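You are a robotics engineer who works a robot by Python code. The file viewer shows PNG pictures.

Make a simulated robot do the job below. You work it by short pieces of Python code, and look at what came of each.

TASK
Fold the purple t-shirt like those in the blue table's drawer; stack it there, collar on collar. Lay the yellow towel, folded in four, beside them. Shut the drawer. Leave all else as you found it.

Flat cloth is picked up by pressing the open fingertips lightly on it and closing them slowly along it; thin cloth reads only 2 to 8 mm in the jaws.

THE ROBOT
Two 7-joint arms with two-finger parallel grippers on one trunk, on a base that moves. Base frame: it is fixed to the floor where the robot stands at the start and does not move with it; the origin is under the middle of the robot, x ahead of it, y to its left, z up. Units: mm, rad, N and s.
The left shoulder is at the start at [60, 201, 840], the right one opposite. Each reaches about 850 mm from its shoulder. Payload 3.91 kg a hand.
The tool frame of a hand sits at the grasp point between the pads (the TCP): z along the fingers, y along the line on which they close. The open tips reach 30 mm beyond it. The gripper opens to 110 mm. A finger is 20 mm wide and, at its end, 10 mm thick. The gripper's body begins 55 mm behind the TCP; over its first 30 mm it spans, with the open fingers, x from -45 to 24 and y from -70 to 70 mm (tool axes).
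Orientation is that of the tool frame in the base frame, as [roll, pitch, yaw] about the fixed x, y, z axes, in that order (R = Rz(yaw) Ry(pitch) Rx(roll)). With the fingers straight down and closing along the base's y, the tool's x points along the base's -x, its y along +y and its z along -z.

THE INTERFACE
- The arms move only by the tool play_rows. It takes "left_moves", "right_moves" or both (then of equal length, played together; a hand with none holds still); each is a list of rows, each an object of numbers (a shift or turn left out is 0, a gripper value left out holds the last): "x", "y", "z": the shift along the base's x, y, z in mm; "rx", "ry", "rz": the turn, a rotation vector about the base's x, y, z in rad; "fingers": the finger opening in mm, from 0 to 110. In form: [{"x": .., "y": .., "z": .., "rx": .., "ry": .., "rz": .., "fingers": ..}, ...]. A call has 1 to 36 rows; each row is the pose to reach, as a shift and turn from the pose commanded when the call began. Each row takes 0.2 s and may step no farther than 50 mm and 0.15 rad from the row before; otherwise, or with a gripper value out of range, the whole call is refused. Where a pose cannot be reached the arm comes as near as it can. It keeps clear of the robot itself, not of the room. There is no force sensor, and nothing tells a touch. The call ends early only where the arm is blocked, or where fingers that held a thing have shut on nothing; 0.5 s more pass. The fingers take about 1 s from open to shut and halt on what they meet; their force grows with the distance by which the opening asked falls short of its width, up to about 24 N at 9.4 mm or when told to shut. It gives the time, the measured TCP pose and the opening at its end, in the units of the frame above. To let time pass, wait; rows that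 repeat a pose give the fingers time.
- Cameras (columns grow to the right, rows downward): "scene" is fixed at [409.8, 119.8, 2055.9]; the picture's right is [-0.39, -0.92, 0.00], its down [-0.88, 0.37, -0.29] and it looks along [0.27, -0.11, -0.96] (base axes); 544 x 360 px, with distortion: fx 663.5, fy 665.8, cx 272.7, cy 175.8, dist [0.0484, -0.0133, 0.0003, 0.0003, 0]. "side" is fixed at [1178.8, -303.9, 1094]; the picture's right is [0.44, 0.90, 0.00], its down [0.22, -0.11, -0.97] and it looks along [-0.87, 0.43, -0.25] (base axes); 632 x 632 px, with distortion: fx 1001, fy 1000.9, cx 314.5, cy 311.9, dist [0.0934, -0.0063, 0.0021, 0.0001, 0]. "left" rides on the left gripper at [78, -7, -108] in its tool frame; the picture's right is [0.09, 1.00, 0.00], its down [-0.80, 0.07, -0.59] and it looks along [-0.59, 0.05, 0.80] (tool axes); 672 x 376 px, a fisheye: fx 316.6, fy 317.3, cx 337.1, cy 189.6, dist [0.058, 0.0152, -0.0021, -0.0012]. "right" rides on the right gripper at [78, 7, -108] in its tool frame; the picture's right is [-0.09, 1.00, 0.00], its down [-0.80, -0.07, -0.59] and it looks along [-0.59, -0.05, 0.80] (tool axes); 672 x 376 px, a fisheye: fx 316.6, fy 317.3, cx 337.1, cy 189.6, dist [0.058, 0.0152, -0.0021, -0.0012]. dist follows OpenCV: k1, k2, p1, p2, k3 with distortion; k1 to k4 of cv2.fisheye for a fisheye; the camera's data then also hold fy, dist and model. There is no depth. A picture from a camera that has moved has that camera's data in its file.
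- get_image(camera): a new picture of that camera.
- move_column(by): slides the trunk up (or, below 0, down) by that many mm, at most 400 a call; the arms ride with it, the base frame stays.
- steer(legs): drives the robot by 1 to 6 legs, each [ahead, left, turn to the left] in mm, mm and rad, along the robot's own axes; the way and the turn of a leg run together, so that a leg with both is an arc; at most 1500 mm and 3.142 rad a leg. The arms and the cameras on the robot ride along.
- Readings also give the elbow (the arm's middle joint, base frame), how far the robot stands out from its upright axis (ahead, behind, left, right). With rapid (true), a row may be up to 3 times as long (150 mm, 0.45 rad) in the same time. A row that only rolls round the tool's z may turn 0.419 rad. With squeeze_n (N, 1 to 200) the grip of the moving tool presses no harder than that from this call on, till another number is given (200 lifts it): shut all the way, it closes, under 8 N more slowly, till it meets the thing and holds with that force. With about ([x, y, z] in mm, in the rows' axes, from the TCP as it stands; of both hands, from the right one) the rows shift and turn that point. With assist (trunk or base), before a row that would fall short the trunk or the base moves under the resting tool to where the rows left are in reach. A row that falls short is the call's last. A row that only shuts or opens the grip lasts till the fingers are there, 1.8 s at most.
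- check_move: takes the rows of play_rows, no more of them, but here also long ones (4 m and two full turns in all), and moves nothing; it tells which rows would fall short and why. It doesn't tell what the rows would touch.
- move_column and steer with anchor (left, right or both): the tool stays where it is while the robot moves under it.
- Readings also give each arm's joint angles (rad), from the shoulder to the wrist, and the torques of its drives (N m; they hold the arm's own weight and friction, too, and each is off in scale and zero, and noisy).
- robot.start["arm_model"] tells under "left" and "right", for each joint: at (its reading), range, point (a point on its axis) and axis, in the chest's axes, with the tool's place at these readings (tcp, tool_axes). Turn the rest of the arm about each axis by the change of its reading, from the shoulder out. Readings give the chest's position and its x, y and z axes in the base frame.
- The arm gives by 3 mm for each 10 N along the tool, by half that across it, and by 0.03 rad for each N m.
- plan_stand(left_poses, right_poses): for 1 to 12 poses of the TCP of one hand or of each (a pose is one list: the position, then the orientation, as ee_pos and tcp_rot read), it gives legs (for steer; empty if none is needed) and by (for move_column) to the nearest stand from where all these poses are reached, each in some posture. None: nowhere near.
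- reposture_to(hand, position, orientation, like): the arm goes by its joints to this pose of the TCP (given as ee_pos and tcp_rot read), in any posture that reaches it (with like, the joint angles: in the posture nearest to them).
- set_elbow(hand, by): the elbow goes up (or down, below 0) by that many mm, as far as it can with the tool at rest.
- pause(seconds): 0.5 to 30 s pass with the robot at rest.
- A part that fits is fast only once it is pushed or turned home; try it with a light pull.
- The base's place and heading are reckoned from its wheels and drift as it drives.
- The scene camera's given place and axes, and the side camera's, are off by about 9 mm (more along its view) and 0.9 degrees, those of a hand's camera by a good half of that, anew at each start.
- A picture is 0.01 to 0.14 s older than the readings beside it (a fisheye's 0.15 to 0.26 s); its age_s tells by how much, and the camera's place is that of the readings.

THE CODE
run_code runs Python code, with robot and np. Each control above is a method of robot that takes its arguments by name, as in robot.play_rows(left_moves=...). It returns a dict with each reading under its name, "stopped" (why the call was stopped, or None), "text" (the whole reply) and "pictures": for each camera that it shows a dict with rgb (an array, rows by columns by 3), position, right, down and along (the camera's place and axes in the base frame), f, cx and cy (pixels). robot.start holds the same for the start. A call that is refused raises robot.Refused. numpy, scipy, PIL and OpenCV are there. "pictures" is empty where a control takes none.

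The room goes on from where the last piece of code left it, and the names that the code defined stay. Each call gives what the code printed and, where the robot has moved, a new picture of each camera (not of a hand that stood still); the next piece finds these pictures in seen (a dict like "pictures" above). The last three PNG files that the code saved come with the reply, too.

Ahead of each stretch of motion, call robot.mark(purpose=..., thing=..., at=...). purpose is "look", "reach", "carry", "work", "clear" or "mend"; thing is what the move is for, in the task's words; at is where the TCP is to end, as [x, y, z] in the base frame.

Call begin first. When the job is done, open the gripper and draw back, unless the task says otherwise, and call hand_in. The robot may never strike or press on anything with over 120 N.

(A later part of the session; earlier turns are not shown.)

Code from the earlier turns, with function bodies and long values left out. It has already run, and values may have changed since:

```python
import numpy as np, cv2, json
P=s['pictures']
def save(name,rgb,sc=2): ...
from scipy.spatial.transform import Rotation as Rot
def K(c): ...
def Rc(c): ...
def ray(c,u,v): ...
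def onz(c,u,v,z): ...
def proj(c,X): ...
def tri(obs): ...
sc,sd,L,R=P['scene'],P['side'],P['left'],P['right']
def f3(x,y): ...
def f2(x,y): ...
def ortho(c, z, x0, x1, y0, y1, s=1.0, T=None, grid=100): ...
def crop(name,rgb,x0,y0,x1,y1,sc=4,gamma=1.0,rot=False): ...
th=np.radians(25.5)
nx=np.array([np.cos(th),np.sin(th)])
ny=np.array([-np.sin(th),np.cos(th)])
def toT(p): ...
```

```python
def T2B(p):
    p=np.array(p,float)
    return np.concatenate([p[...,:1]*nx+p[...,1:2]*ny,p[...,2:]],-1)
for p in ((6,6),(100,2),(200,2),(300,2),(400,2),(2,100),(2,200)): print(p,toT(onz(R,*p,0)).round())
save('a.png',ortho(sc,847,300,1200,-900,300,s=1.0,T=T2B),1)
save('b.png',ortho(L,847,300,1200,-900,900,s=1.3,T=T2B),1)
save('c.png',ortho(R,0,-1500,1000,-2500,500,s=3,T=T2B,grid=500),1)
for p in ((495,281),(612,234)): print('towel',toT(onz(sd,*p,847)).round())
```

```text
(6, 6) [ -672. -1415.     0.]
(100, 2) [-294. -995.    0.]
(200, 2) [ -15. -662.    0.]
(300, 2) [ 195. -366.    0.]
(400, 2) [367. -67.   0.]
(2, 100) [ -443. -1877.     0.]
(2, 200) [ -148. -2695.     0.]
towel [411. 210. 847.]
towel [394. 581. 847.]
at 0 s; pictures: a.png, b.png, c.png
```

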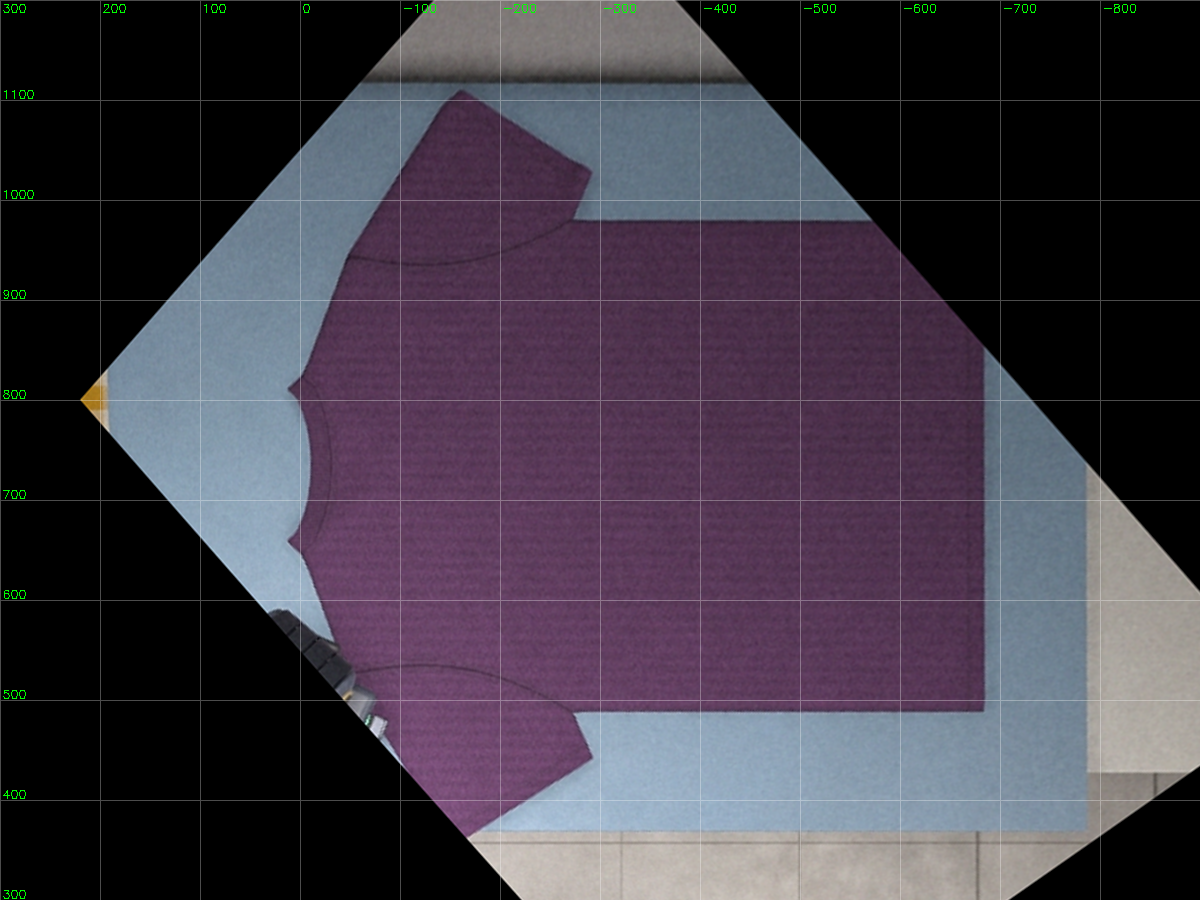

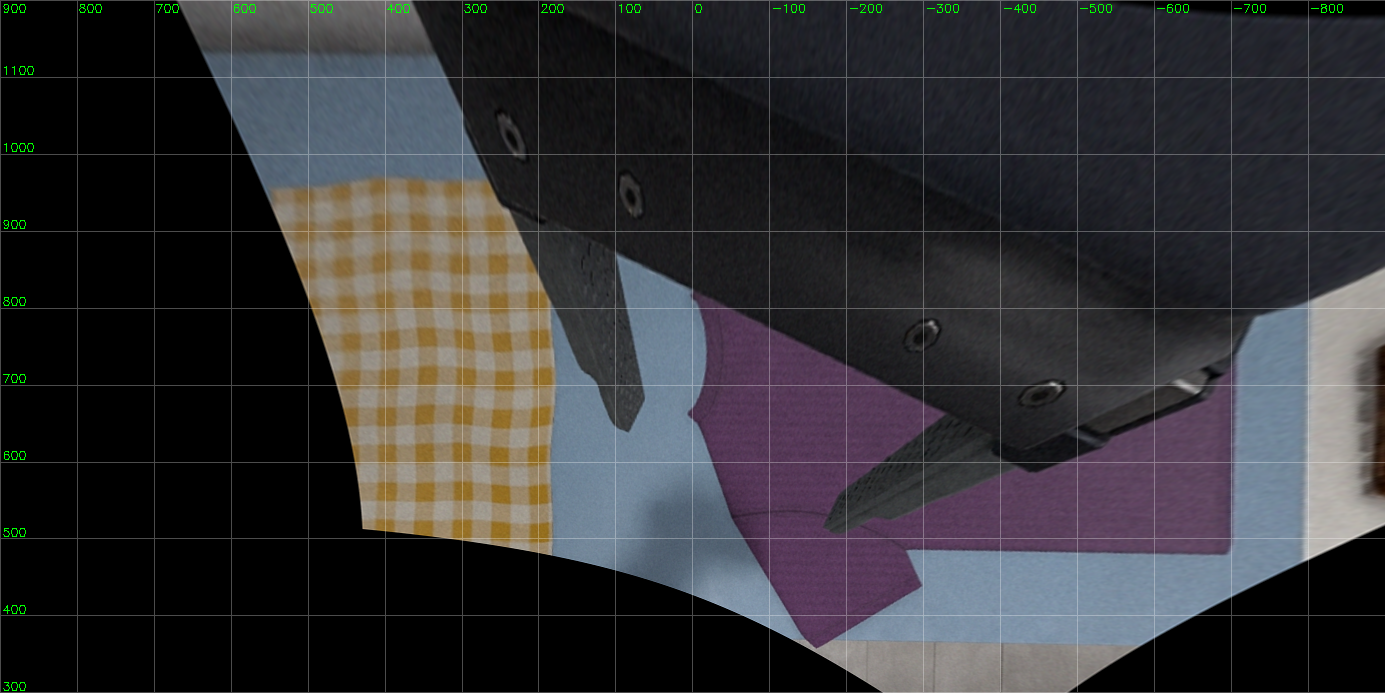

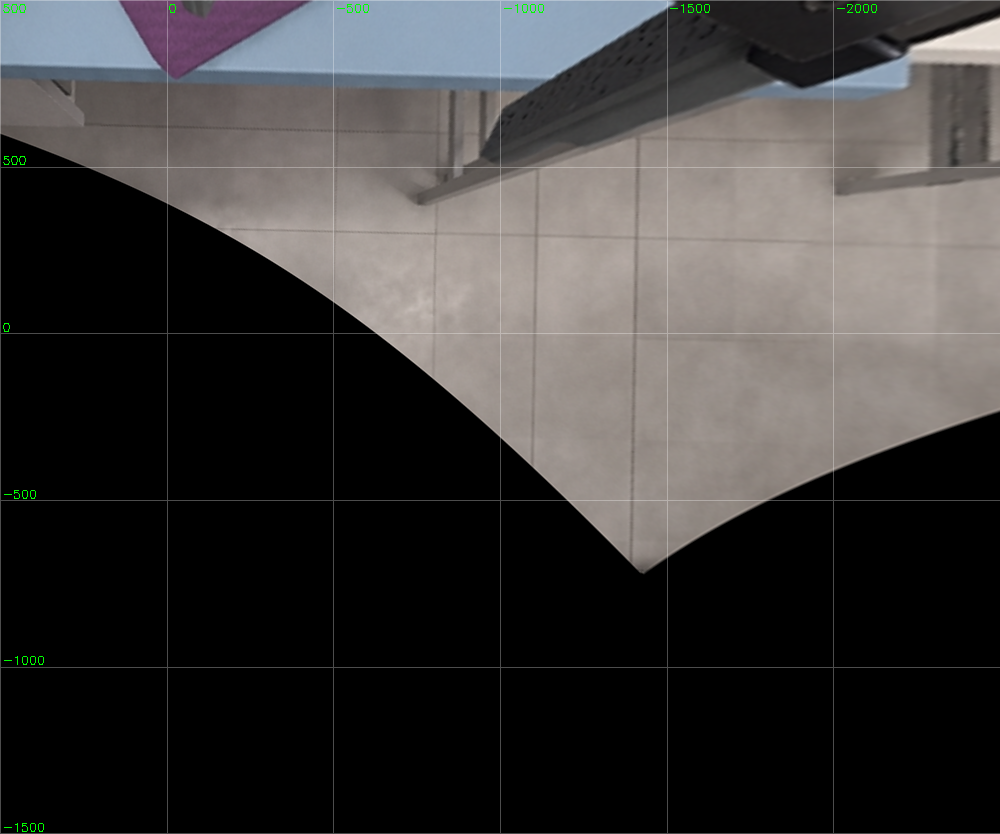

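```python
st={k:v for k,v in robot.start.items()}
def upd(r):
    global st
    for k,v in r.items():
        if k not in('pictures',): st[k]=v
    if r.get('stopped'): print('STOPPED:',r['stopped'])
    return r
def wrap(a): return (a+np.pi)%(2*np.pi)-np.pi
def leg_to(a,b,hd=None):
    if hd is None: hd=th
    x,y,h=st['robot x, y, heading']
    d=T2B([a,b])-np.array([x,y]); c,s_=np.cos(h),np.sin(h)
    d=np.array([c*d[0]+s_*d[1],-s_*d[0]+c*d[1]]); t=wrap(hd-h)
    if abs(t)<1e-4: return [float(d[0]),float(d[1]),0.]
    M=np.array([[np.sin(t),-(1-np.cos(t))],[1-np.cos(t),np.sin(t)]])/t
    u=np.linalg.solve(M,d); return [float(u[0]),float(u[1]),float(t)]
def show():
    x,y,h=st['robot x, y, heading']
    print('t',st['time'],'base',toT([x,y]).round(1),'hd',round(h-th,3),'chest z',st['chest position'][2],'out',st['stands out'])
    for hnd in('left','right'):
        Rt=Rot.from_euler('z',-th)*Rot.from_euler('xyz',st[hnd+'_tcp_rot'])
        M=Rt.as_matrix()
        print(hnd,toT(st[hnd+'_ee_pos']).round(1),'z',M[:,2].round(2),'y',M[:,1].round(2),'gap',st[hnd+'_finger_gap'],'elb',toT(st[hnd+'_elbow']).round(),'q',st[hnd+'_joint angles'])
lg=leg_to(-300,300); print(lg)
robot.mark(purpose='reach',thing="the blue table's drawer",at=list(T2B([145,490,1078])))
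r=upd(robot.steer(legs=[lg])); print(r['text']); show()
```

```text
[-360.97080021337456, 229.08722890998047, 0.4390589592585541]
time: 2.7
left_ee_pos: [-70.2, 499.1, 1077.3]
left_tcp_rot: [-3.142, -0.002, -2.719]
left_finger_gap: 109.9
left_joint angles: [-0.375, 0.365, 0.037, 0.892, -0.367, 2.005, 0.274]
left_joint torques: [-4.03, -8.12, 2.75, -5.15, -0.06, 0.09, 0.05]
left_elbow: [-352.0, 457.0, 1152.0]
right_ee_pos: [-22.8, 178.5, 1062.5]
right_tcp_rot: [-3.14, -0.003, -2.723]
right_finger_gap: 109.9
right_joint angles: [-0.497, 0.187, 0.185, 1.251, -0.325, 1.918, 0.607]
right_joint torques: [-2.21, -6.66, 1.59, -9.1, 0.11, 0.06, -0.07]
right_elbow: [-177.0, -73.0, 1163.0]
trunk travel left (down, up): [-284.0, 306.0]
robot x, y, heading: [-398.0, 139.1, 0.422]
stands out: [490.0, 290.0, 340.0, 370.0]
chest position: [-397.8, 142.5, 840.1]
chest axes: [[0.9125, 0.409, -0.0018], [-0.409, 0.9125, 0.0001], [0.0017, 0.0006, 1.0]]
t 2.7 base [-299.3  296.9] hd -0.023 chest z 840.1 out [490.0, 290.0, 340.0, 370.0]
left [ 151.5  480.7 1077.3] z [-0.  0. -1.] y [0.02 1.   0.  ] gap 109.9 elb [-121.  564. 1152.] q [-0.375, 0.365, 0.037, 0.892, -0.367, 2.005, 0.274]
right [  56.3  170.9 1062.5] z [-0. -0. -1.] y [ 0.03  1.   -0.  ] gap 109.9 elb [-191.   10. 1163.] q [-0.497, 0.187, 0.185, 1.251, -0.325, 1.918, 0.607]
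at 3 s; pictures: scene, right, left, side
```

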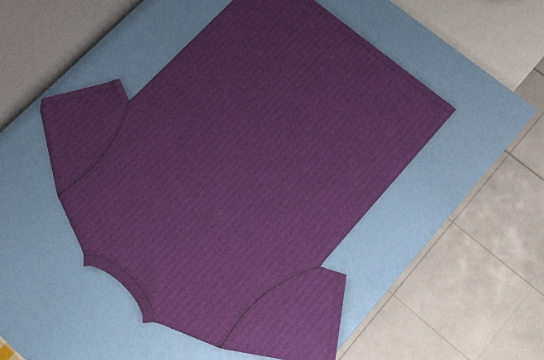

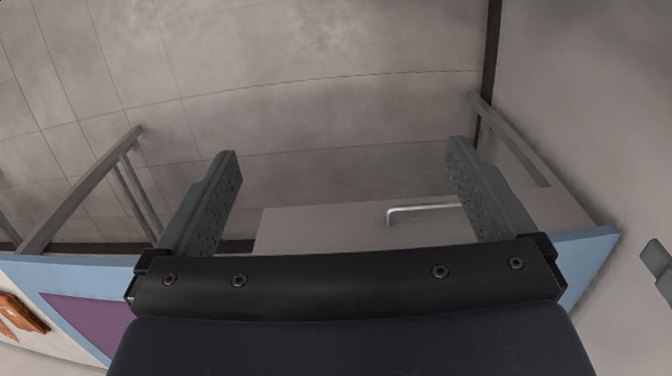

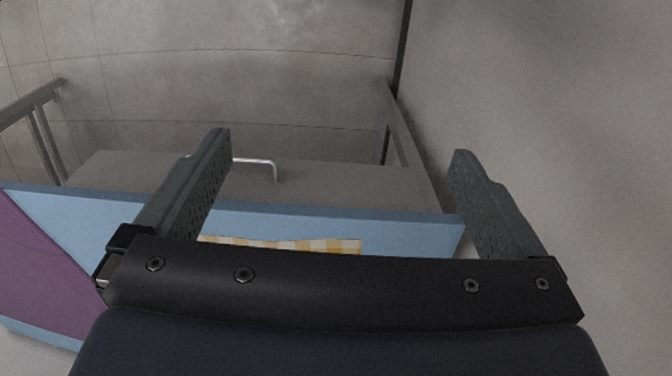

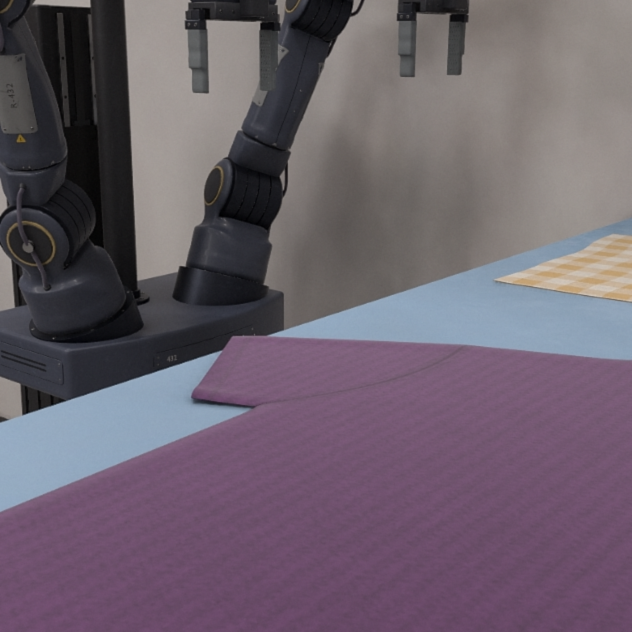

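```python
P1=dict(seen)
L1,R1=P1['left'],P1['right']
crop('a.png',L1['rgb'],40,110,500,290,3.5,0.8)
crop('b.png',R1['rgb'],220,150,660,290,3.5,0.8)
print('wall R',[toT(onz(R1,*p,0)).round() for p in ((489,5),(483,70),(476,135))])
print('wall L',[toT(onz(L1,*p,0)).round() for p in ((405,5),(394,70),(382,150))])
print('table corner',toT(tri([(L1,466,224),(R1,621,233)])[0]),tri([(L1,466,224),(R1,621,233)])[1])
save('c.png',ortho(L1,847,300,1200,-900,900,s=1.3,T=T2B),1)
```

```text
wall R [array([ 78., 718.,   0.]), array([327., 710.,   0.]), array([614., 709.,   0.])]
wall L [array([129., 718.,   0.]), array([373., 711.,   0.]), array([724., 711.,   0.])]
table corner [402.31241709 708.74193403 821.6       ] [3.4, 3.4]
at 3 s; pictures: a.png, b.png, c.png
```

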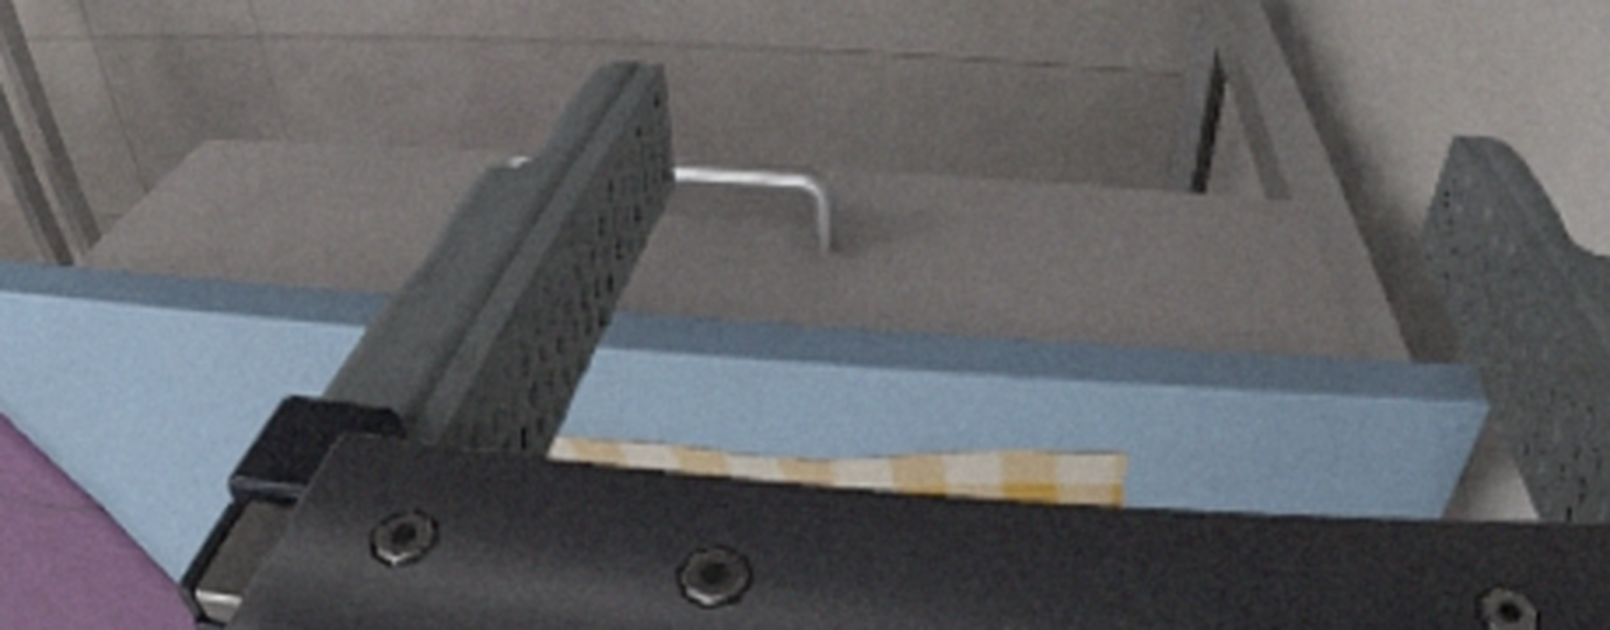

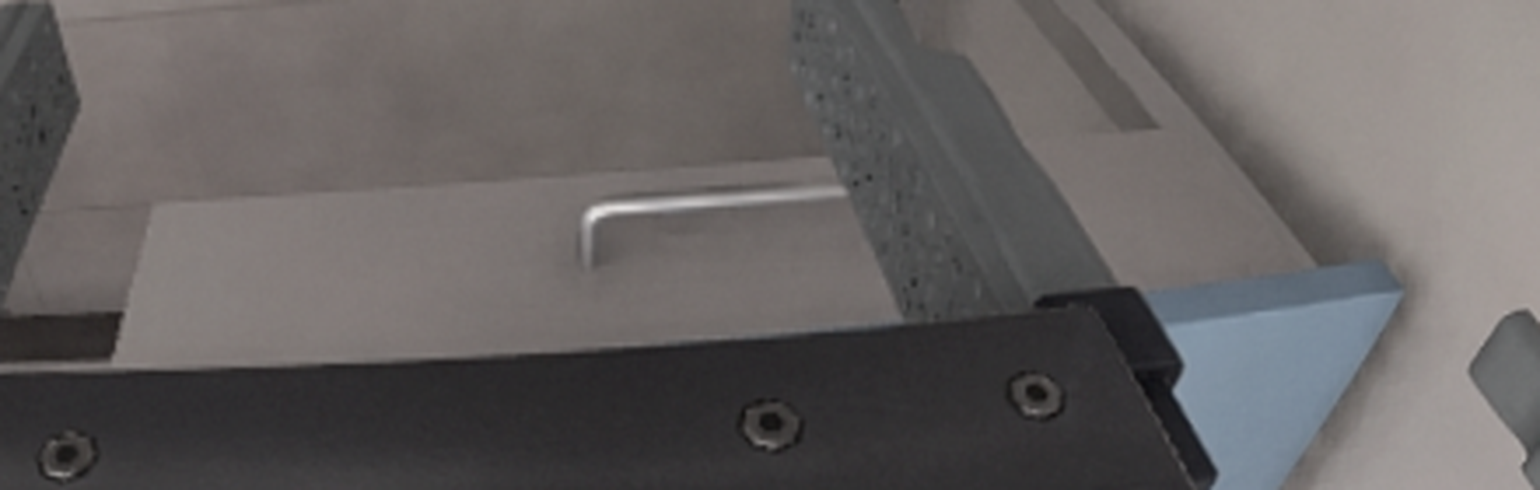

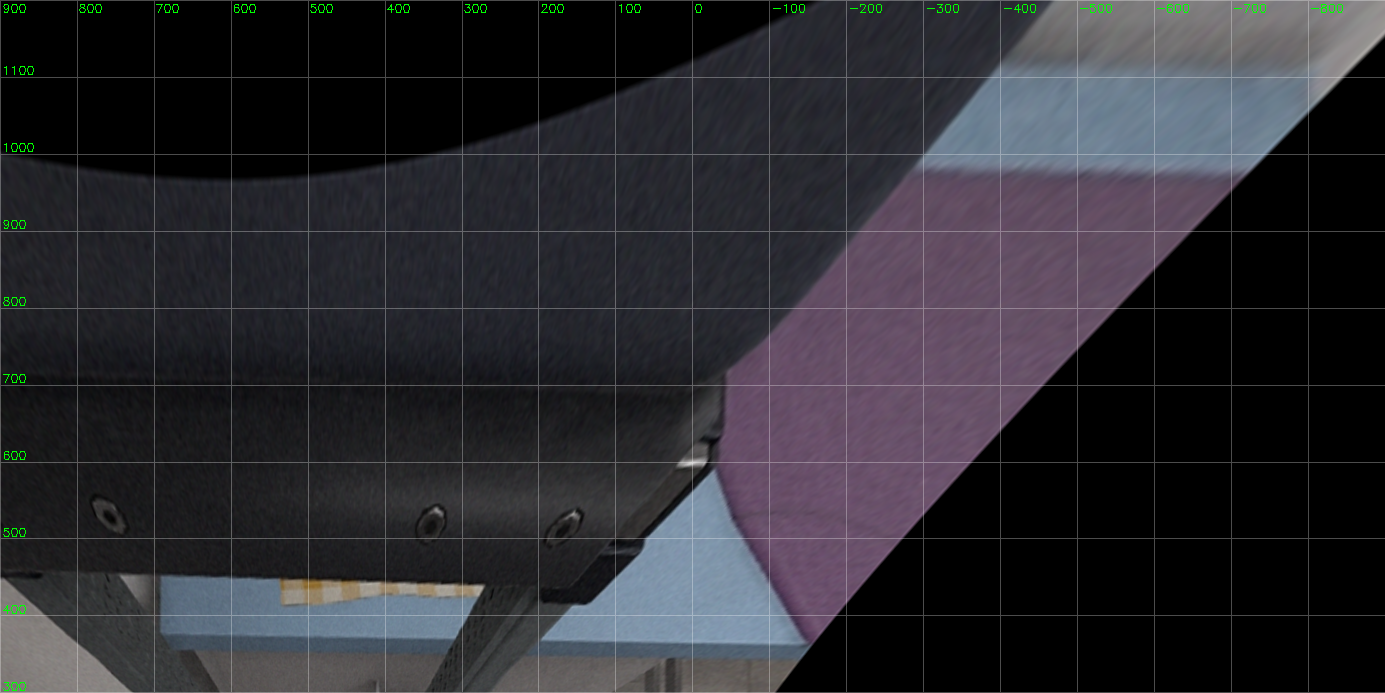

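```python
def cl(x,y): return ((x+.5)/3.5-.5+40,(y+.5)/3.5-.5+110)
def cr(x,y): return ((x+.5)/3.5-.5+220,(y+.5)/3.5-.5+150)
def triT(o):
    X,e=tri(o); return toT(X).round(1),e
def ona(c,u,v,a):
    o,d=ray(c,u,v); o=toT(o); d=toT(d); return (o+d*(a-o[0])/d[0])
def onb(c,u,v,b):
    o,d=ray(c,u,v); o=toT(o); d=toT(d); return (o+d*(b-o[1])/d[1])
print('front corner',triT([(L1,*cl(203,141)),(R1,*cr(152,205))]),triT([(L1,*cl(203,141)),(R1,*cr(152,205)),(R,503.5,29.5)]),triT([(R1,*cr(152,205)),(R,503.5,29.5)]))
print('bend',triT([(L1,*cl(508,163)),(R1,*cr(592,214))]))
for a in (375,385,395,405):
    print(a,'posts',ona(L1,*cl(826,252),a).round(),ona(R1,*cr(588,267),a).round(),'corner',ona(L1,*cl(203,141),a).round(),ona(R1,*cr(152,205),a).round(),ona(R,503.5,29.5,a).round(),'leftcorner',ona(L1,*cl(1290,202),a).round())
for z in (680,700,720,740,760):
    print(z,[toT(onz(L1,*cl(*p),z)).round() for p in((690,175),(810,182))],[toT(onz(R1,*cr(*p),z)).round() for p in((605,210),(830,190))])
print('edge',[toT(onz(L1,*cl(*p),847)).round() for p in((20,293),(700,353),(1487,403))],[toT(onz(R1,*cr(*p),847)).round() for p in((1180,322),(1402,293))])
```

```text
front corner (array([376.7, -21.3, 672.7]), [2.2, 2.2]) (array([379.4, -21.9, 671.9]), [1.6, 3.8, 3.7]) (array([381.4, -21.1, 668.4]), [3.4, 3.4])
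bend (array([346.8, 230.5, 743.5]), [1.2, 1.2])
375 posts [375. 394. 764.] [375. 227. 754.] corner [375. -16. 680.] [375. -21. 671.] [375. -30. 695.] leftcorner [375. 628. 696.]
385 posts [385. 391. 750.] [385. 228. 744.] corner [385. -33. 663.] [385. -26. 659.] [385. -19. 667.] leftcorner [385. 633. 679.]
395 posts [395. 389. 736.] [395. 229. 733.] corner [395. -49. 646.] [395. -31. 646.] [395.  -7. 639.] leftcorner [395. 638. 663.]
405 posts [405. 386. 722.] [405. 230. 723.] corner [405. -65. 629.] [405. -36. 634.] [405.   4. 612.] leftcorner [405. 643. 647.]
680 [array([388., 304., 680.]), array([389., 371., 680.])] [array([401., 245., 680.]), array([403., 382., 680.])]
700 [array([375., 311., 700.]), array([377., 375., 700.])] [array([384., 243., 700.]), array([385., 373., 700.])]
720 [array([363., 318., 720.]), array([364., 379., 720.])] [array([367., 240., 720.]), array([368., 365., 720.])]
740 [array([351., 324., 740.]), array([352., 384., 740.])] [array([350., 237., 740.]), array([351., 357., 740.])]
760 [array([338., 331., 760.]), array([339., 388., 760.])] [array([332., 235., 760.]), array([333., 349., 760.])]
edge [array([365., -17., 847.]), array([370., 354., 847.]), array([377., 690., 847.])] [array([368., 515., 847.]), array([377., 670., 847.])]
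at 3 s; pictures: none, as the robot has not moved
```

```python
AM=robot.start['arm_model']
def fk(h,q,joints=False):
    m=AM[h]; Rm=np.eye(3); t=np.zeros(3); pts=[]; axs=[]
    for i in range(7):
        ax=np.array(m['axis'][i]); ax=ax/np.linalg.norm(ax); p=np.array(m['point'][i])
        pts.append(Rm@p+t); axs.append(Rm@ax)
        Ri=Rot.from_rotvec(ax*(q[i]-m['at'][i])).as_matrix()
        t=t+Rm@(p-Ri@p); Rm=Rm@Ri
    pos=Rm@np.array(m['tcp'])+t; A=Rm@np.array(m['tool_axes']).T
    return (pos,A,np.array(pts),np.array(axs)) if joints else (pos,A)
def ik(h,pos,Rt,q0,it=60):
    q=np.array(q0,float); rg=np.array(AM[h]['range'])
    for _ in range(it):
        p,A,pts,axs=fk(h,q,True)
        e=np.r_[(pos-p)/300,Rot.from_matrix(Rt@A.T).as_rotvec()]
        if np.abs(e).max()<3e-4: break
        J=np.r_[np.cross(axs,p-pts).T/300,axs.T]
        W=np.ones(7)
        for _ in range(3):
            Jw=J*W; dq=W*(Jw.T@np.linalg.solve(Jw@Jw.T+1e-3*np.eye(6),e))
            hit=((q>=rg[:,1]-0.021)&(dq>0))|((q<=rg[:,0]+0.021)&(dq<0))
            if not hit.any(): break
            W[hit]=0
        dq*=min(1,0.3/np.abs(dq).max()); q=np.clip(q+dq,rg[:,0]+0.02,rg[:,1]-0.02)
    p,A=fk(h,q)
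    return q,np.linalg.norm(pos-p),np.linalg.norm(Rot.from_matrix(Rt@A.T).as_rotvec())
RT=Rot.from_euler('z',th)
DOWN=Rot.from_matrix(np.diag([-1.,1,-1]))
def ori(yaw=0,tilt=0,az=0):
    # in table axes: fingers down, turned by yaw (deg), then tips swung by tilt towards azimuth az (deg)
    azr=np.radians(az); ax=np.array([np.sin(azr),-np.cos(azr),0])
    return Rot.from_rotvec(ax*np.radians(tilt))*Rot.from_euler('z',yaw,degrees=True)*DOWN
cmd={}
def meas(h): return toT(st[h+'_ee_pos']), RT.inv()*Rot.from_euler('xyz',st[h+'_tcp_rot'])
def cur(h): return cmd[h] if h in cmd else meas(h)
def mkrows(h,poses):
    p0,r0=cur(h); rows=[]
    for p,r,f in poses:
        d=T2B(np.array(p,float)-p0); rv=RT.apply((r*r0.inv()).as_rotvec())
        row=dict(x=float(d[0]),y=float(d[1]),z=float(d[2]),rx=float(rv[0]),ry=float(rv[1]),rz=float(rv[2]))
        if f is not None: row['fingers']=float(f)
        rows.append(row)
    return rows
from scipy.interpolate import PchipInterpolator
from scipy.spatial.transform import Slerp
def dense(h,wps,n=400,start=None):
    p0,r0=start if start is not None else cur(h)
    ps=[np.array(p0,float)]; rs=[r0]; fs=[np.nan]
    for w in wps:
        ps.append(np.array(w[0],float) if w[0] is not None else ps[-1]); rs.append(w[1] if len(w)>1 and w[1] is not None else rs[-1]); fs.append(w[2] if len(w)>2 and w[2] is not None else np.nan)
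    return np.array(ps),rs,np.array(fs)
def plan(wl=None,wr=None,step=42,rstep=0.135,smooth=True,ease=True,starts=None):
    H={h:dense(h,w,start=(starts or {}).get(h)) for h,w in (('left',wl),('right',wr)) if w}
    m=len(next(iter(H.values()))[0]); assert all(len(v[0])==m for v in H.values())
    seg=np.array([max(max(np.linalg.norm(v[0][i+1]-v[0][i])/step,(v[1][i+1]*v[1][i].inv()).magnitude()/rstep) for v in H.values()) for i in range(m-1)])+1e-3
    S=np.r_[0,np.cumsum(seg)]; u=np.linspace(0,S[-1],600); D={}
    for h,(ps,rs,fs) in H.items():
        pp=PchipInterpolator(S,ps)(u) if smooth else np.stack([np.interp(u,S,ps[:,k]) for k in range(3)],1)
        rr=Slerp(S,Rot.concatenate(rs))(np.clip(u,0,S[-1])); D[h]=(pp,rr)
    ds=np.max([np.maximum(np.linalg.norm(np.diff(pp,axis=0),axis=1)/step,(rr[1:]*rr[:-1].inv()).magnitude()/rstep) for pp,rr in D.values()],axis=0)
    C=np.r_[0,np.cumsum(ds+1e-9)]; Ltot=C[-1]
    n=int(np.ceil(Ltot+(0.9 if ease and Ltot>1.5 else 0))); n=max(n,1); w=np.ones(n)
    if ease and Ltot>1.5 and n>2: w[0]=0.6; w[-1]=0.5
    c=np.cumsum(w)/w.sum()*Ltot; uu=np.interp(c,C,u); out={}
    for h,(ps,rs,fs) in H.items():
        pp=PchipInterpolator(S,ps)(uu) if smooth else np.stack([np.interp(uu,S,ps[:,k]) for k in range(3)],1)
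        rr=Slerp(S,Rot.concatenate(rs))(np.clip(uu,0,S[-1]))
        o=[]
        for i in range(n):
            k=min(np.searchsorted(S,uu[i]-1e-9),m-1); v=fs[1:k+1]; v=v[~np.isnan(v)]
            o.append((pp[i],rr[i],float(v[-1]) if len(v) else None))
        out[h]=o
    return out
def cat(*pl): return {h:sum((p[h] for p in pl),[]) for h in pl[0]}
def ends(pl): return {h:(v[-1][0],v[-1][1]) for h,v in pl.items()}
def check(pl):
    n=len(next(iter(pl.values()))); idx=list(range(n)) if n<=36 else sorted(set(np.linspace(0,n-1,36).round().astype(int)))
    r=robot.check_move(**{h+'_moves':mkrows(h,[v[i] for i in idx]) for h,v in pl.items()}); print(n,'rows:',r['text'][:900]); return r
def play(pl,**kw):
    n=len(next(iter(pl.values())))
    for i in range(0,n,36):
        r=upd(robot.play_rows(**{h+'_moves':mkrows(h,v[i:i+36]) for h,v in pl.items()},**kw))
        for h,v in pl.items():
            if r.get('stopped'): cmd.pop(h,None)
            else: cmd[h]=(np.array(v[i:i+36][-1][0]),v[i:i+36][-1][1])
        if r.get('stopped'): print(r['text'][:600]); break
    return r
def chestT():
    A=RT.inv().as_matrix()@np.array(st['chest axes']).T; return toT(st['chest position']),A
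def sim(h,poses,q=None,ch=None,verbose=True):
    c,A=ch if ch is not None else chestT(); q=np.array(st[h+'_joint angles'] if q is None else q); rg=np.array(AM[h]['range']); worst=0; mm=9; els=[]
    for p,r,*_ in poses:
        q,ep,er=ik(h,A.T@(np.array(p)-c),A.T@r.as_matrix(),q); worst=max(worst,ep+300*er); mm=min(mm,np.minimum(q-rg[:,0],rg[:,1]-q).min())
        els.append(A@fk(h,q,True)[2][3]+c)
    els=np.array(els)
    if verbose: print(h,'err',round(worst,1),'margin',round(mm,2),'q',q.round(2),'elbow end',els[-1].round(),'min',els.min(0).round(),'max',els.max(0).round())
    return q,worst,mm
bar=np.array([346,310,745.])
for yaw in (90,-90):
  for tilt in (50,60):
    o=ori(yaw,tilt,0); z=o.as_matrix()[:,2]; g=bar-15*z
    pl=plan(wr=[(g-90*z,o,34),(g,o)]); p2=plan(wr=[(g-[340,0,0],o)],starts=ends(pl))
    print(yaw,tilt); q,_,_=sim('right',pl['right']); sim('right',p2['right'],q); check(cat(pl,p2))
```

```text
90 50
right err 0.0 margin 0.12 q [-0.44  0.93  0.08  1.51 -1.68  0.62  0.15] elbow end [1.000e+00 1.300e+02 1.071e+03] min [-187.   13. 1071.] max [1.000e+00 1.300e+02 1.164e+03]
right err 0.1 margin 0.24 q [-0.94  0.63  0.33  2.41 -1.6   1.1   0.96] elbow end [-124.  150. 1152.] min [-124.  124. 1082.] max [ -10.  150. 1152.]
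26 rows: every row is in reach
90 60
right err 0.0 margin 0.14 q [-0.48  0.95  0.02  1.6  -2.09  0.69  0.58] elbow end [1.000e+00 1.430e+02 1.069e+03] min [-189.   12. 1069.] max [1.000e+00 1.430e+02 1.164e+03]
right err 0.1 margin 0.2 q [-0.98  0.77  0.36  2.45 -1.72  1.32  1.18] elbow end [-111.  194. 1135.] min [-111.  139. 1078.] max [  -8.  194. 1135.]
26 rows: every row is in reach
-90 50
right err 0.1 margin 0.02 q [-0.93  1.06 -0.69  1.51 -0.91  0.17  2.97] elbow end [ -64.  258. 1077.] min [-199.    8. 1077.] max [ -64.  258. 1164.]
right err 0.1 margin 0.02 q [-2.16  1.05 -1.1   2.41 -0.24  0.12  2.98] elbow end [-404.  272. 1081.] min [-404.  272. 1081.] max [ -89.  326. 1089.]
25 rows: right hand would fall short: row 21 (row 21: the arm would meet the robot's body; short by 5.0 mm and 0.0 rad; another posture of the arm reaches the last pose; with assist the robot looks for a place from which the rows are in reach)
-90 60
right err 0.1 margin 0.02 q [-1.17  1.34 -1.11  1.6  -0.55 -0.14  2.98] elbow end [-109.  352. 1016.] min [-2.140e+02 -1.000e+00  1.016e+03] max [-109.  354. 1165.]
right err 18.3 margin 0.02 q [-2.23  1.28 -1.11  2.44 -0.08 -0.01  2.98] elbow end [-438.  309. 1018.] min [-438.  309. 1012.] max [-132.  385. 1018.]
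26 rows: every row is in reach
at 3 s; pictures: scene, side
```

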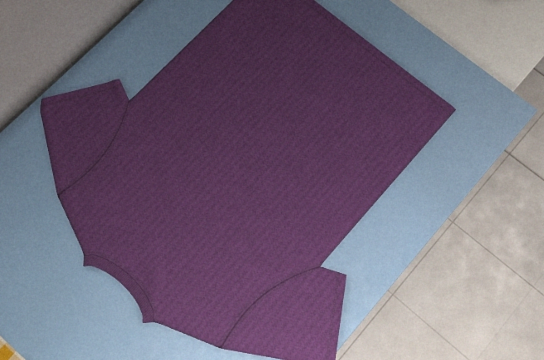

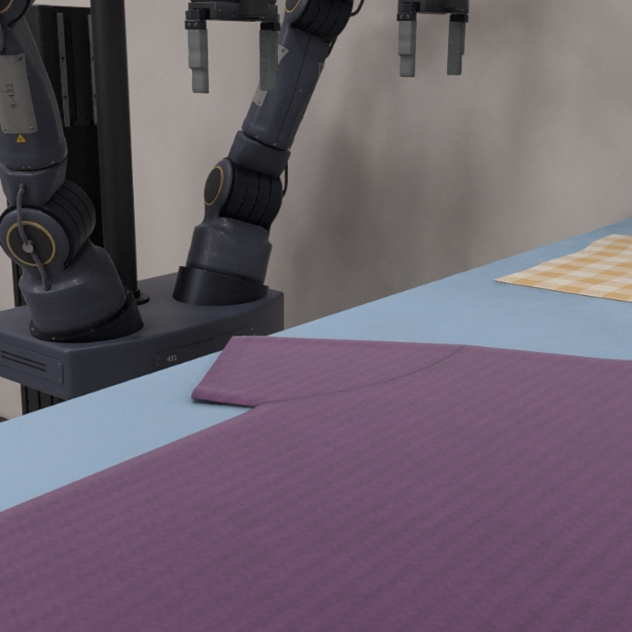

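```python
oH=ori(90,55,0); zH=oH.as_matrix()[:,2]; g=bar-15*zH
robot.mark(purpose='reach',thing="the drawer's handle",at=list(T2B(g)))
p0=cur('right')[0]
pl=plan(wr=[((p0+g-60*zH)/2+[-25,0,0],ori(50,30,0),36),(g-60*zH,oH)])
r=play(pl); show()
```

```text
t 6.9 base [-299.3  296.8] hd -0.023 chest z 840.1 out [620.0, 290.0, 340.0, 300.0]
left [ 150.8  481.3 1077.7] z [-0. -0. -1.] y [ 0.02  1.   -0.  ] gap 109.9 elb [-122.  564. 1153.] q [-0.377, 0.361, 0.037, 0.894, -0.368, 2.005, 0.276]
right [283.  309.4 789.4] z [ 0.82 -0.   -0.57] y [-0.57  0.   -0.82] gap 36.0 elb [ -44.  132. 1111.] q [-0.578, 0.78, 0.003, 1.735, -1.833, 0.67, 0.412]
at 7 s; pictures: scene, right, side
```

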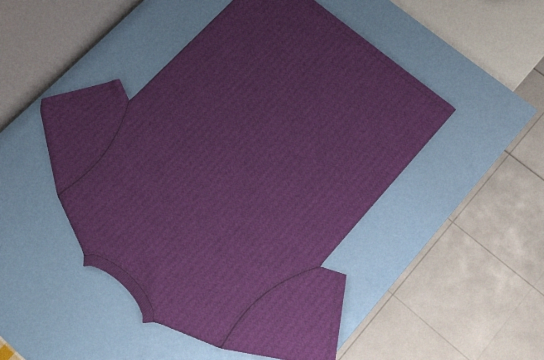

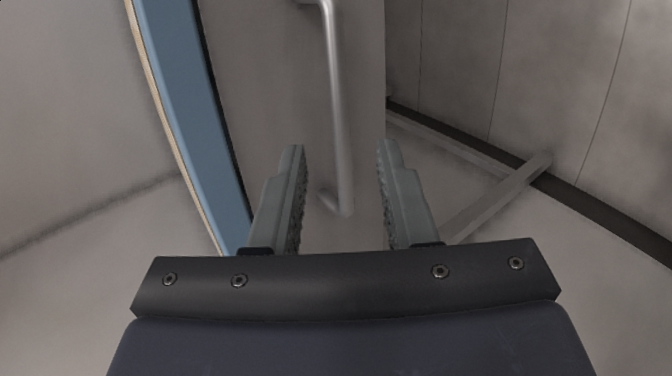

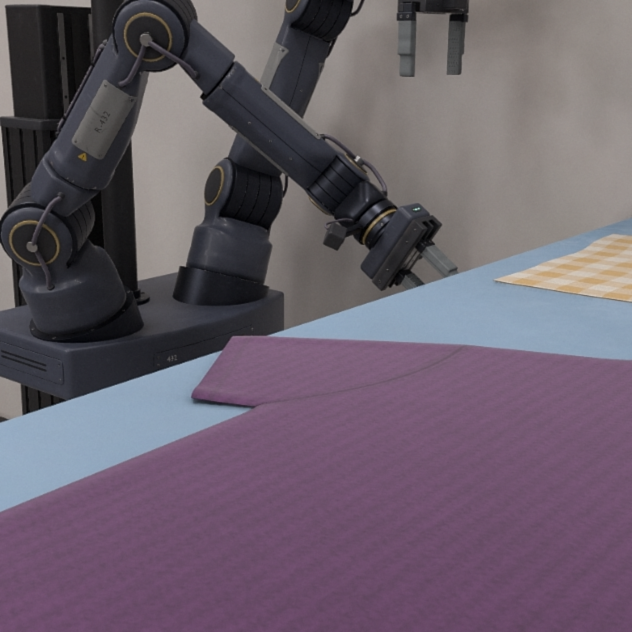

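```python
R2=seen['right']
print(triT([(R2,327,1),(R1,*cr(592,214))]),triT([(R2,346,211),(L1,*cl(818,183))]))
print('post base',triT([(R2,322,195),(L1,*cl(826,252))]))
print(onb(R2,327,1,232).round(),onb(R2,346,210,390).round())
im=R2['rgb'].copy()
for p in proj(R2,T2B([[346,b,745] for b in range(230,391,20)])): cv2.circle(im,tuple(int(round(x)) for x in p),2,(255,0,0),-1)
save('a.png',im,2)
```

```text
(array([353.7, 236.6, 738.4]), [5.6, 5.6]) (array([347. , 389.1, 745.9]), [1.1, 1.1])
post base (array([383.1, 392.6, 747.5]), [3.1, 3.1])
[186. 232. 848.] [348. 390. 744.]
at 7 s; pictures: a.png
```

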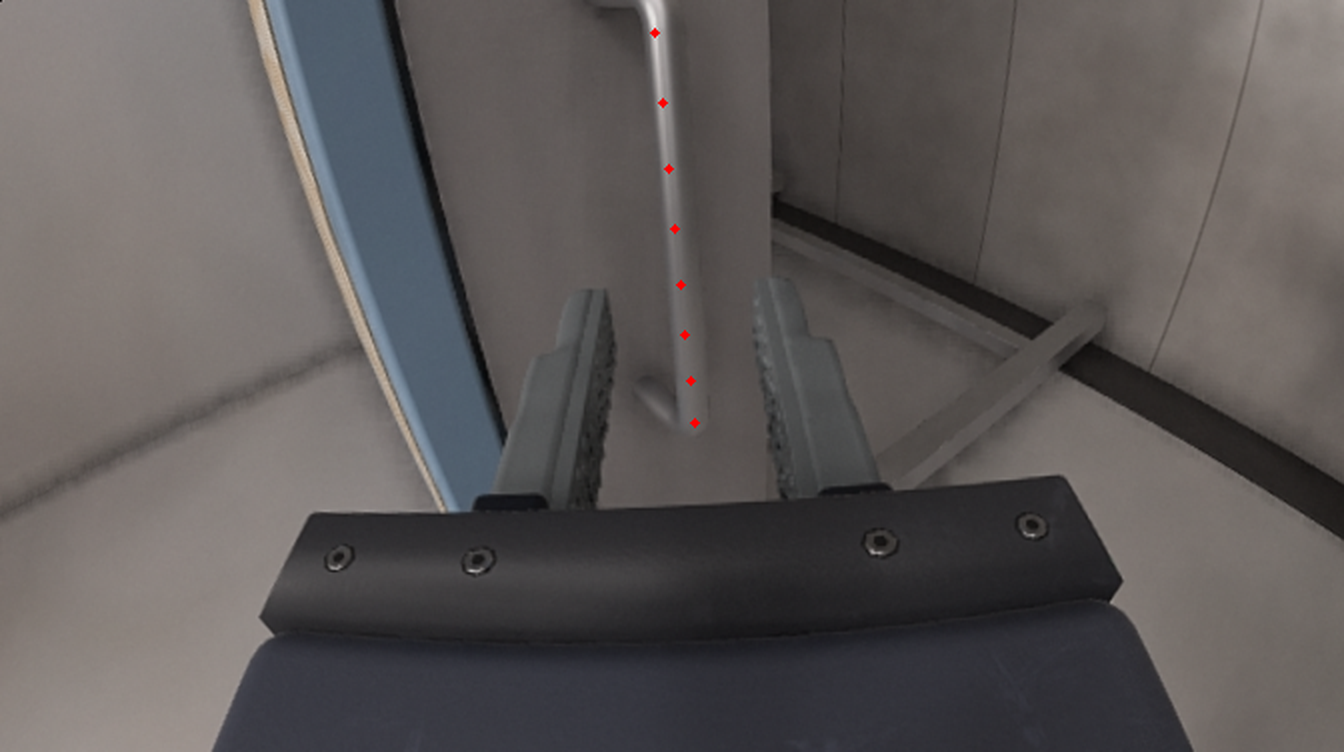

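```python
bar=np.array([347,310,745.]); g=bar-13*zH
def grip(hs,f,n=1,**kw):
    pl={h:[(*cur(h),f)]*n for h in hs}
    return play(pl,**kw)
r=play(plan(wr=[(g,oH)],step=25))
r=grip(['right'],0); show()
if st['right_finger_gap']>4:
    robot.mark(purpose='work',thing='the drawer',at=list(T2B(g-[300,0,0])))
    r=play(plan(wr=[(g-[300,0,0],oH)],step=22)); show(); print(st['right_joint torques'])
    P2=dict(left=robot.get_image(camera='left')['pictures']['left']); save('a.png',P2['left']['rgb'],2)
```

```text
t 9.2 base [-299.3  296.8] hd -0.023 chest z 840.1 out [670.0, 290.0, 340.0, 300.0]
left [ 150.9  481.3 1077.7] z [-0. -0. -1.] y [ 0.02  1.   -0.  ] gap 109.9 elb [-122.  564. 1153.] q [-0.377, 0.361, 0.037, 0.894, -0.368, 2.005, 0.276]
right [334.1 309.6 752.9] z [ 0.82 -0.   -0.57] y [-0.57 -0.   -0.82] gap 11.9 elb [  -6.  147. 1076.] q [-0.513, 0.93, -0.021, 1.564, -1.876, 0.604, 0.401]
t 12.8 base [-299.3  296.8] hd -0.023 chest z 840.2 out [490.0, 290.0, 340.0, 300.0]
left [ 151.   482.  1077.5] z [-0. -0. -1.] y [ 0.02  1.   -0.  ] gap 109.9 elb [-122.  564. 1152.] q [-0.377, 0.361, 0.037, 0.892, -0.368, 2.005, 0.276]
right [ 34.9 312.2 752.9] z [ 0.82  0.   -0.57] y [-0.57  0.   -0.82] gap 11.9 elb [-111.  163. 1144.] q [-0.908, 0.684, 0.232, 2.384, -1.78, 1.117, 1.016]
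[-0.19, -12.55, -0.72, -1.13, 0.3, 1.81, -0.08]
at 13 s; pictures: scene, right, side, a.png
```

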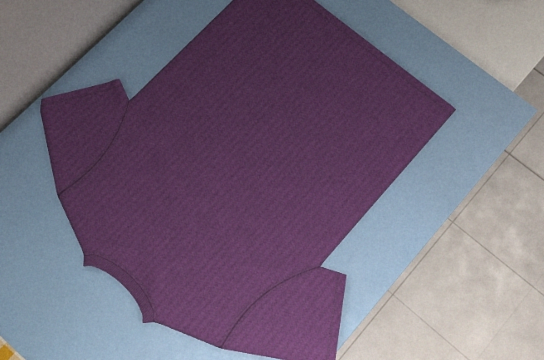

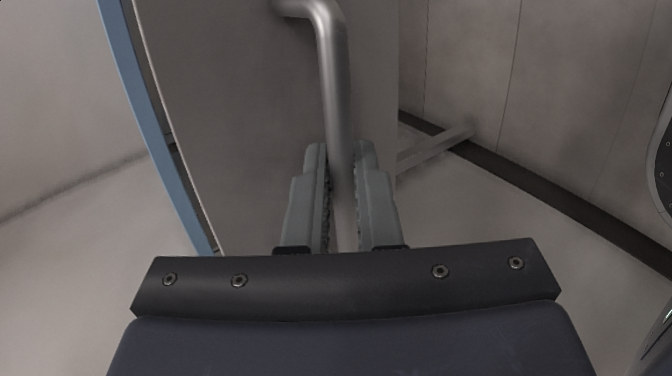

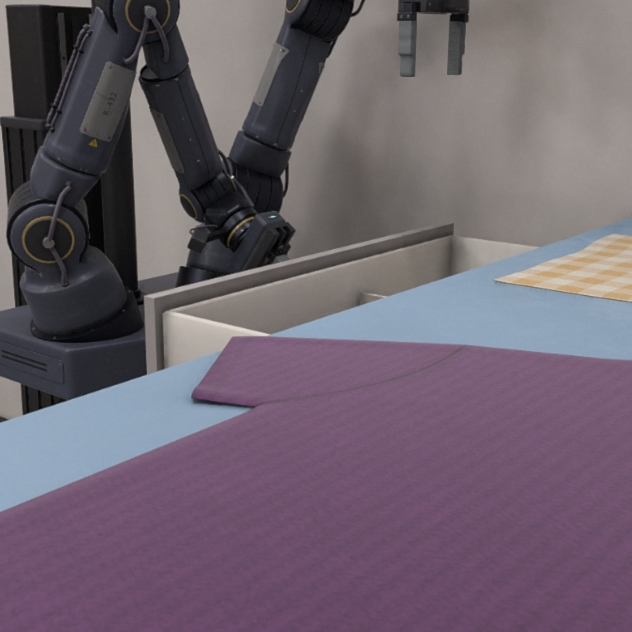

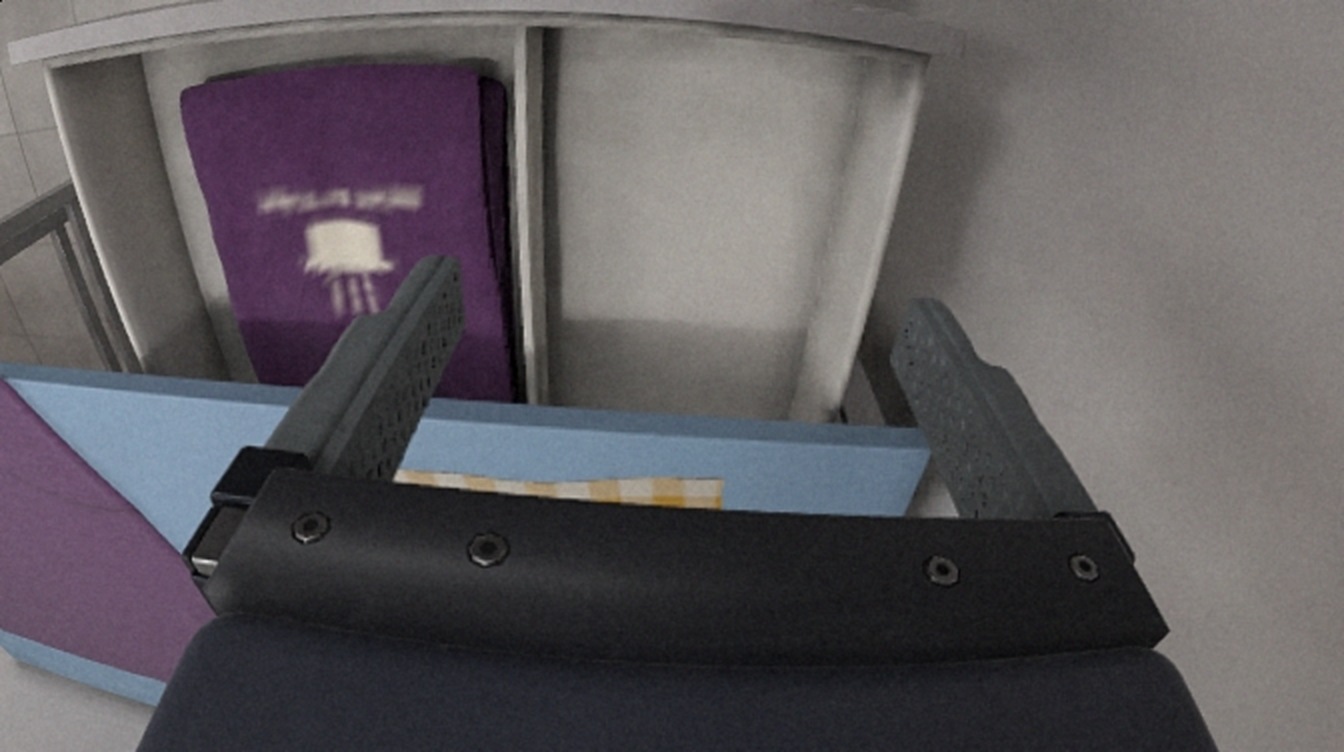

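```python
L2=P2['left']; S2=seen['side']
save('a.png',ortho(L2,715,0,600,-100,700,s=0.6,T=T2B,grid=50),1)
crop('b.png',L2['rgb'],0,0,340,230,4.5,0.7,True)
crop('c.png',S2['rgb'],120,190,600,400,3,0.9)
print('front top right',triT([(L2,*f2(12,63)),(S2,156,295)]))
print('side wall right top front',triT([(L2,*f2(47,68)),(S2,165,311)]))
print('side wall left top front',triT([(L2,*f2(926,57)),(S2,454,236)]))
print('divider top front',triT([(L2,*f2(520,28)),(S2,362,293)]))
```

```text
front top right (array([ 90.2,  -3.2, 821.2]), [3.6, 3.6])
side wall right top front (array([ 99.2,   5.6, 799.9]), [7.1, 7.1])
side wall left top front (array([109.7, 629.3, 806. ]), [2.6, 2.6])
divider top front (array([113.2, 377.8, 758.1]), [3.4, 3.4])
at 13 s; pictures: a.png, b.png, c.png
```

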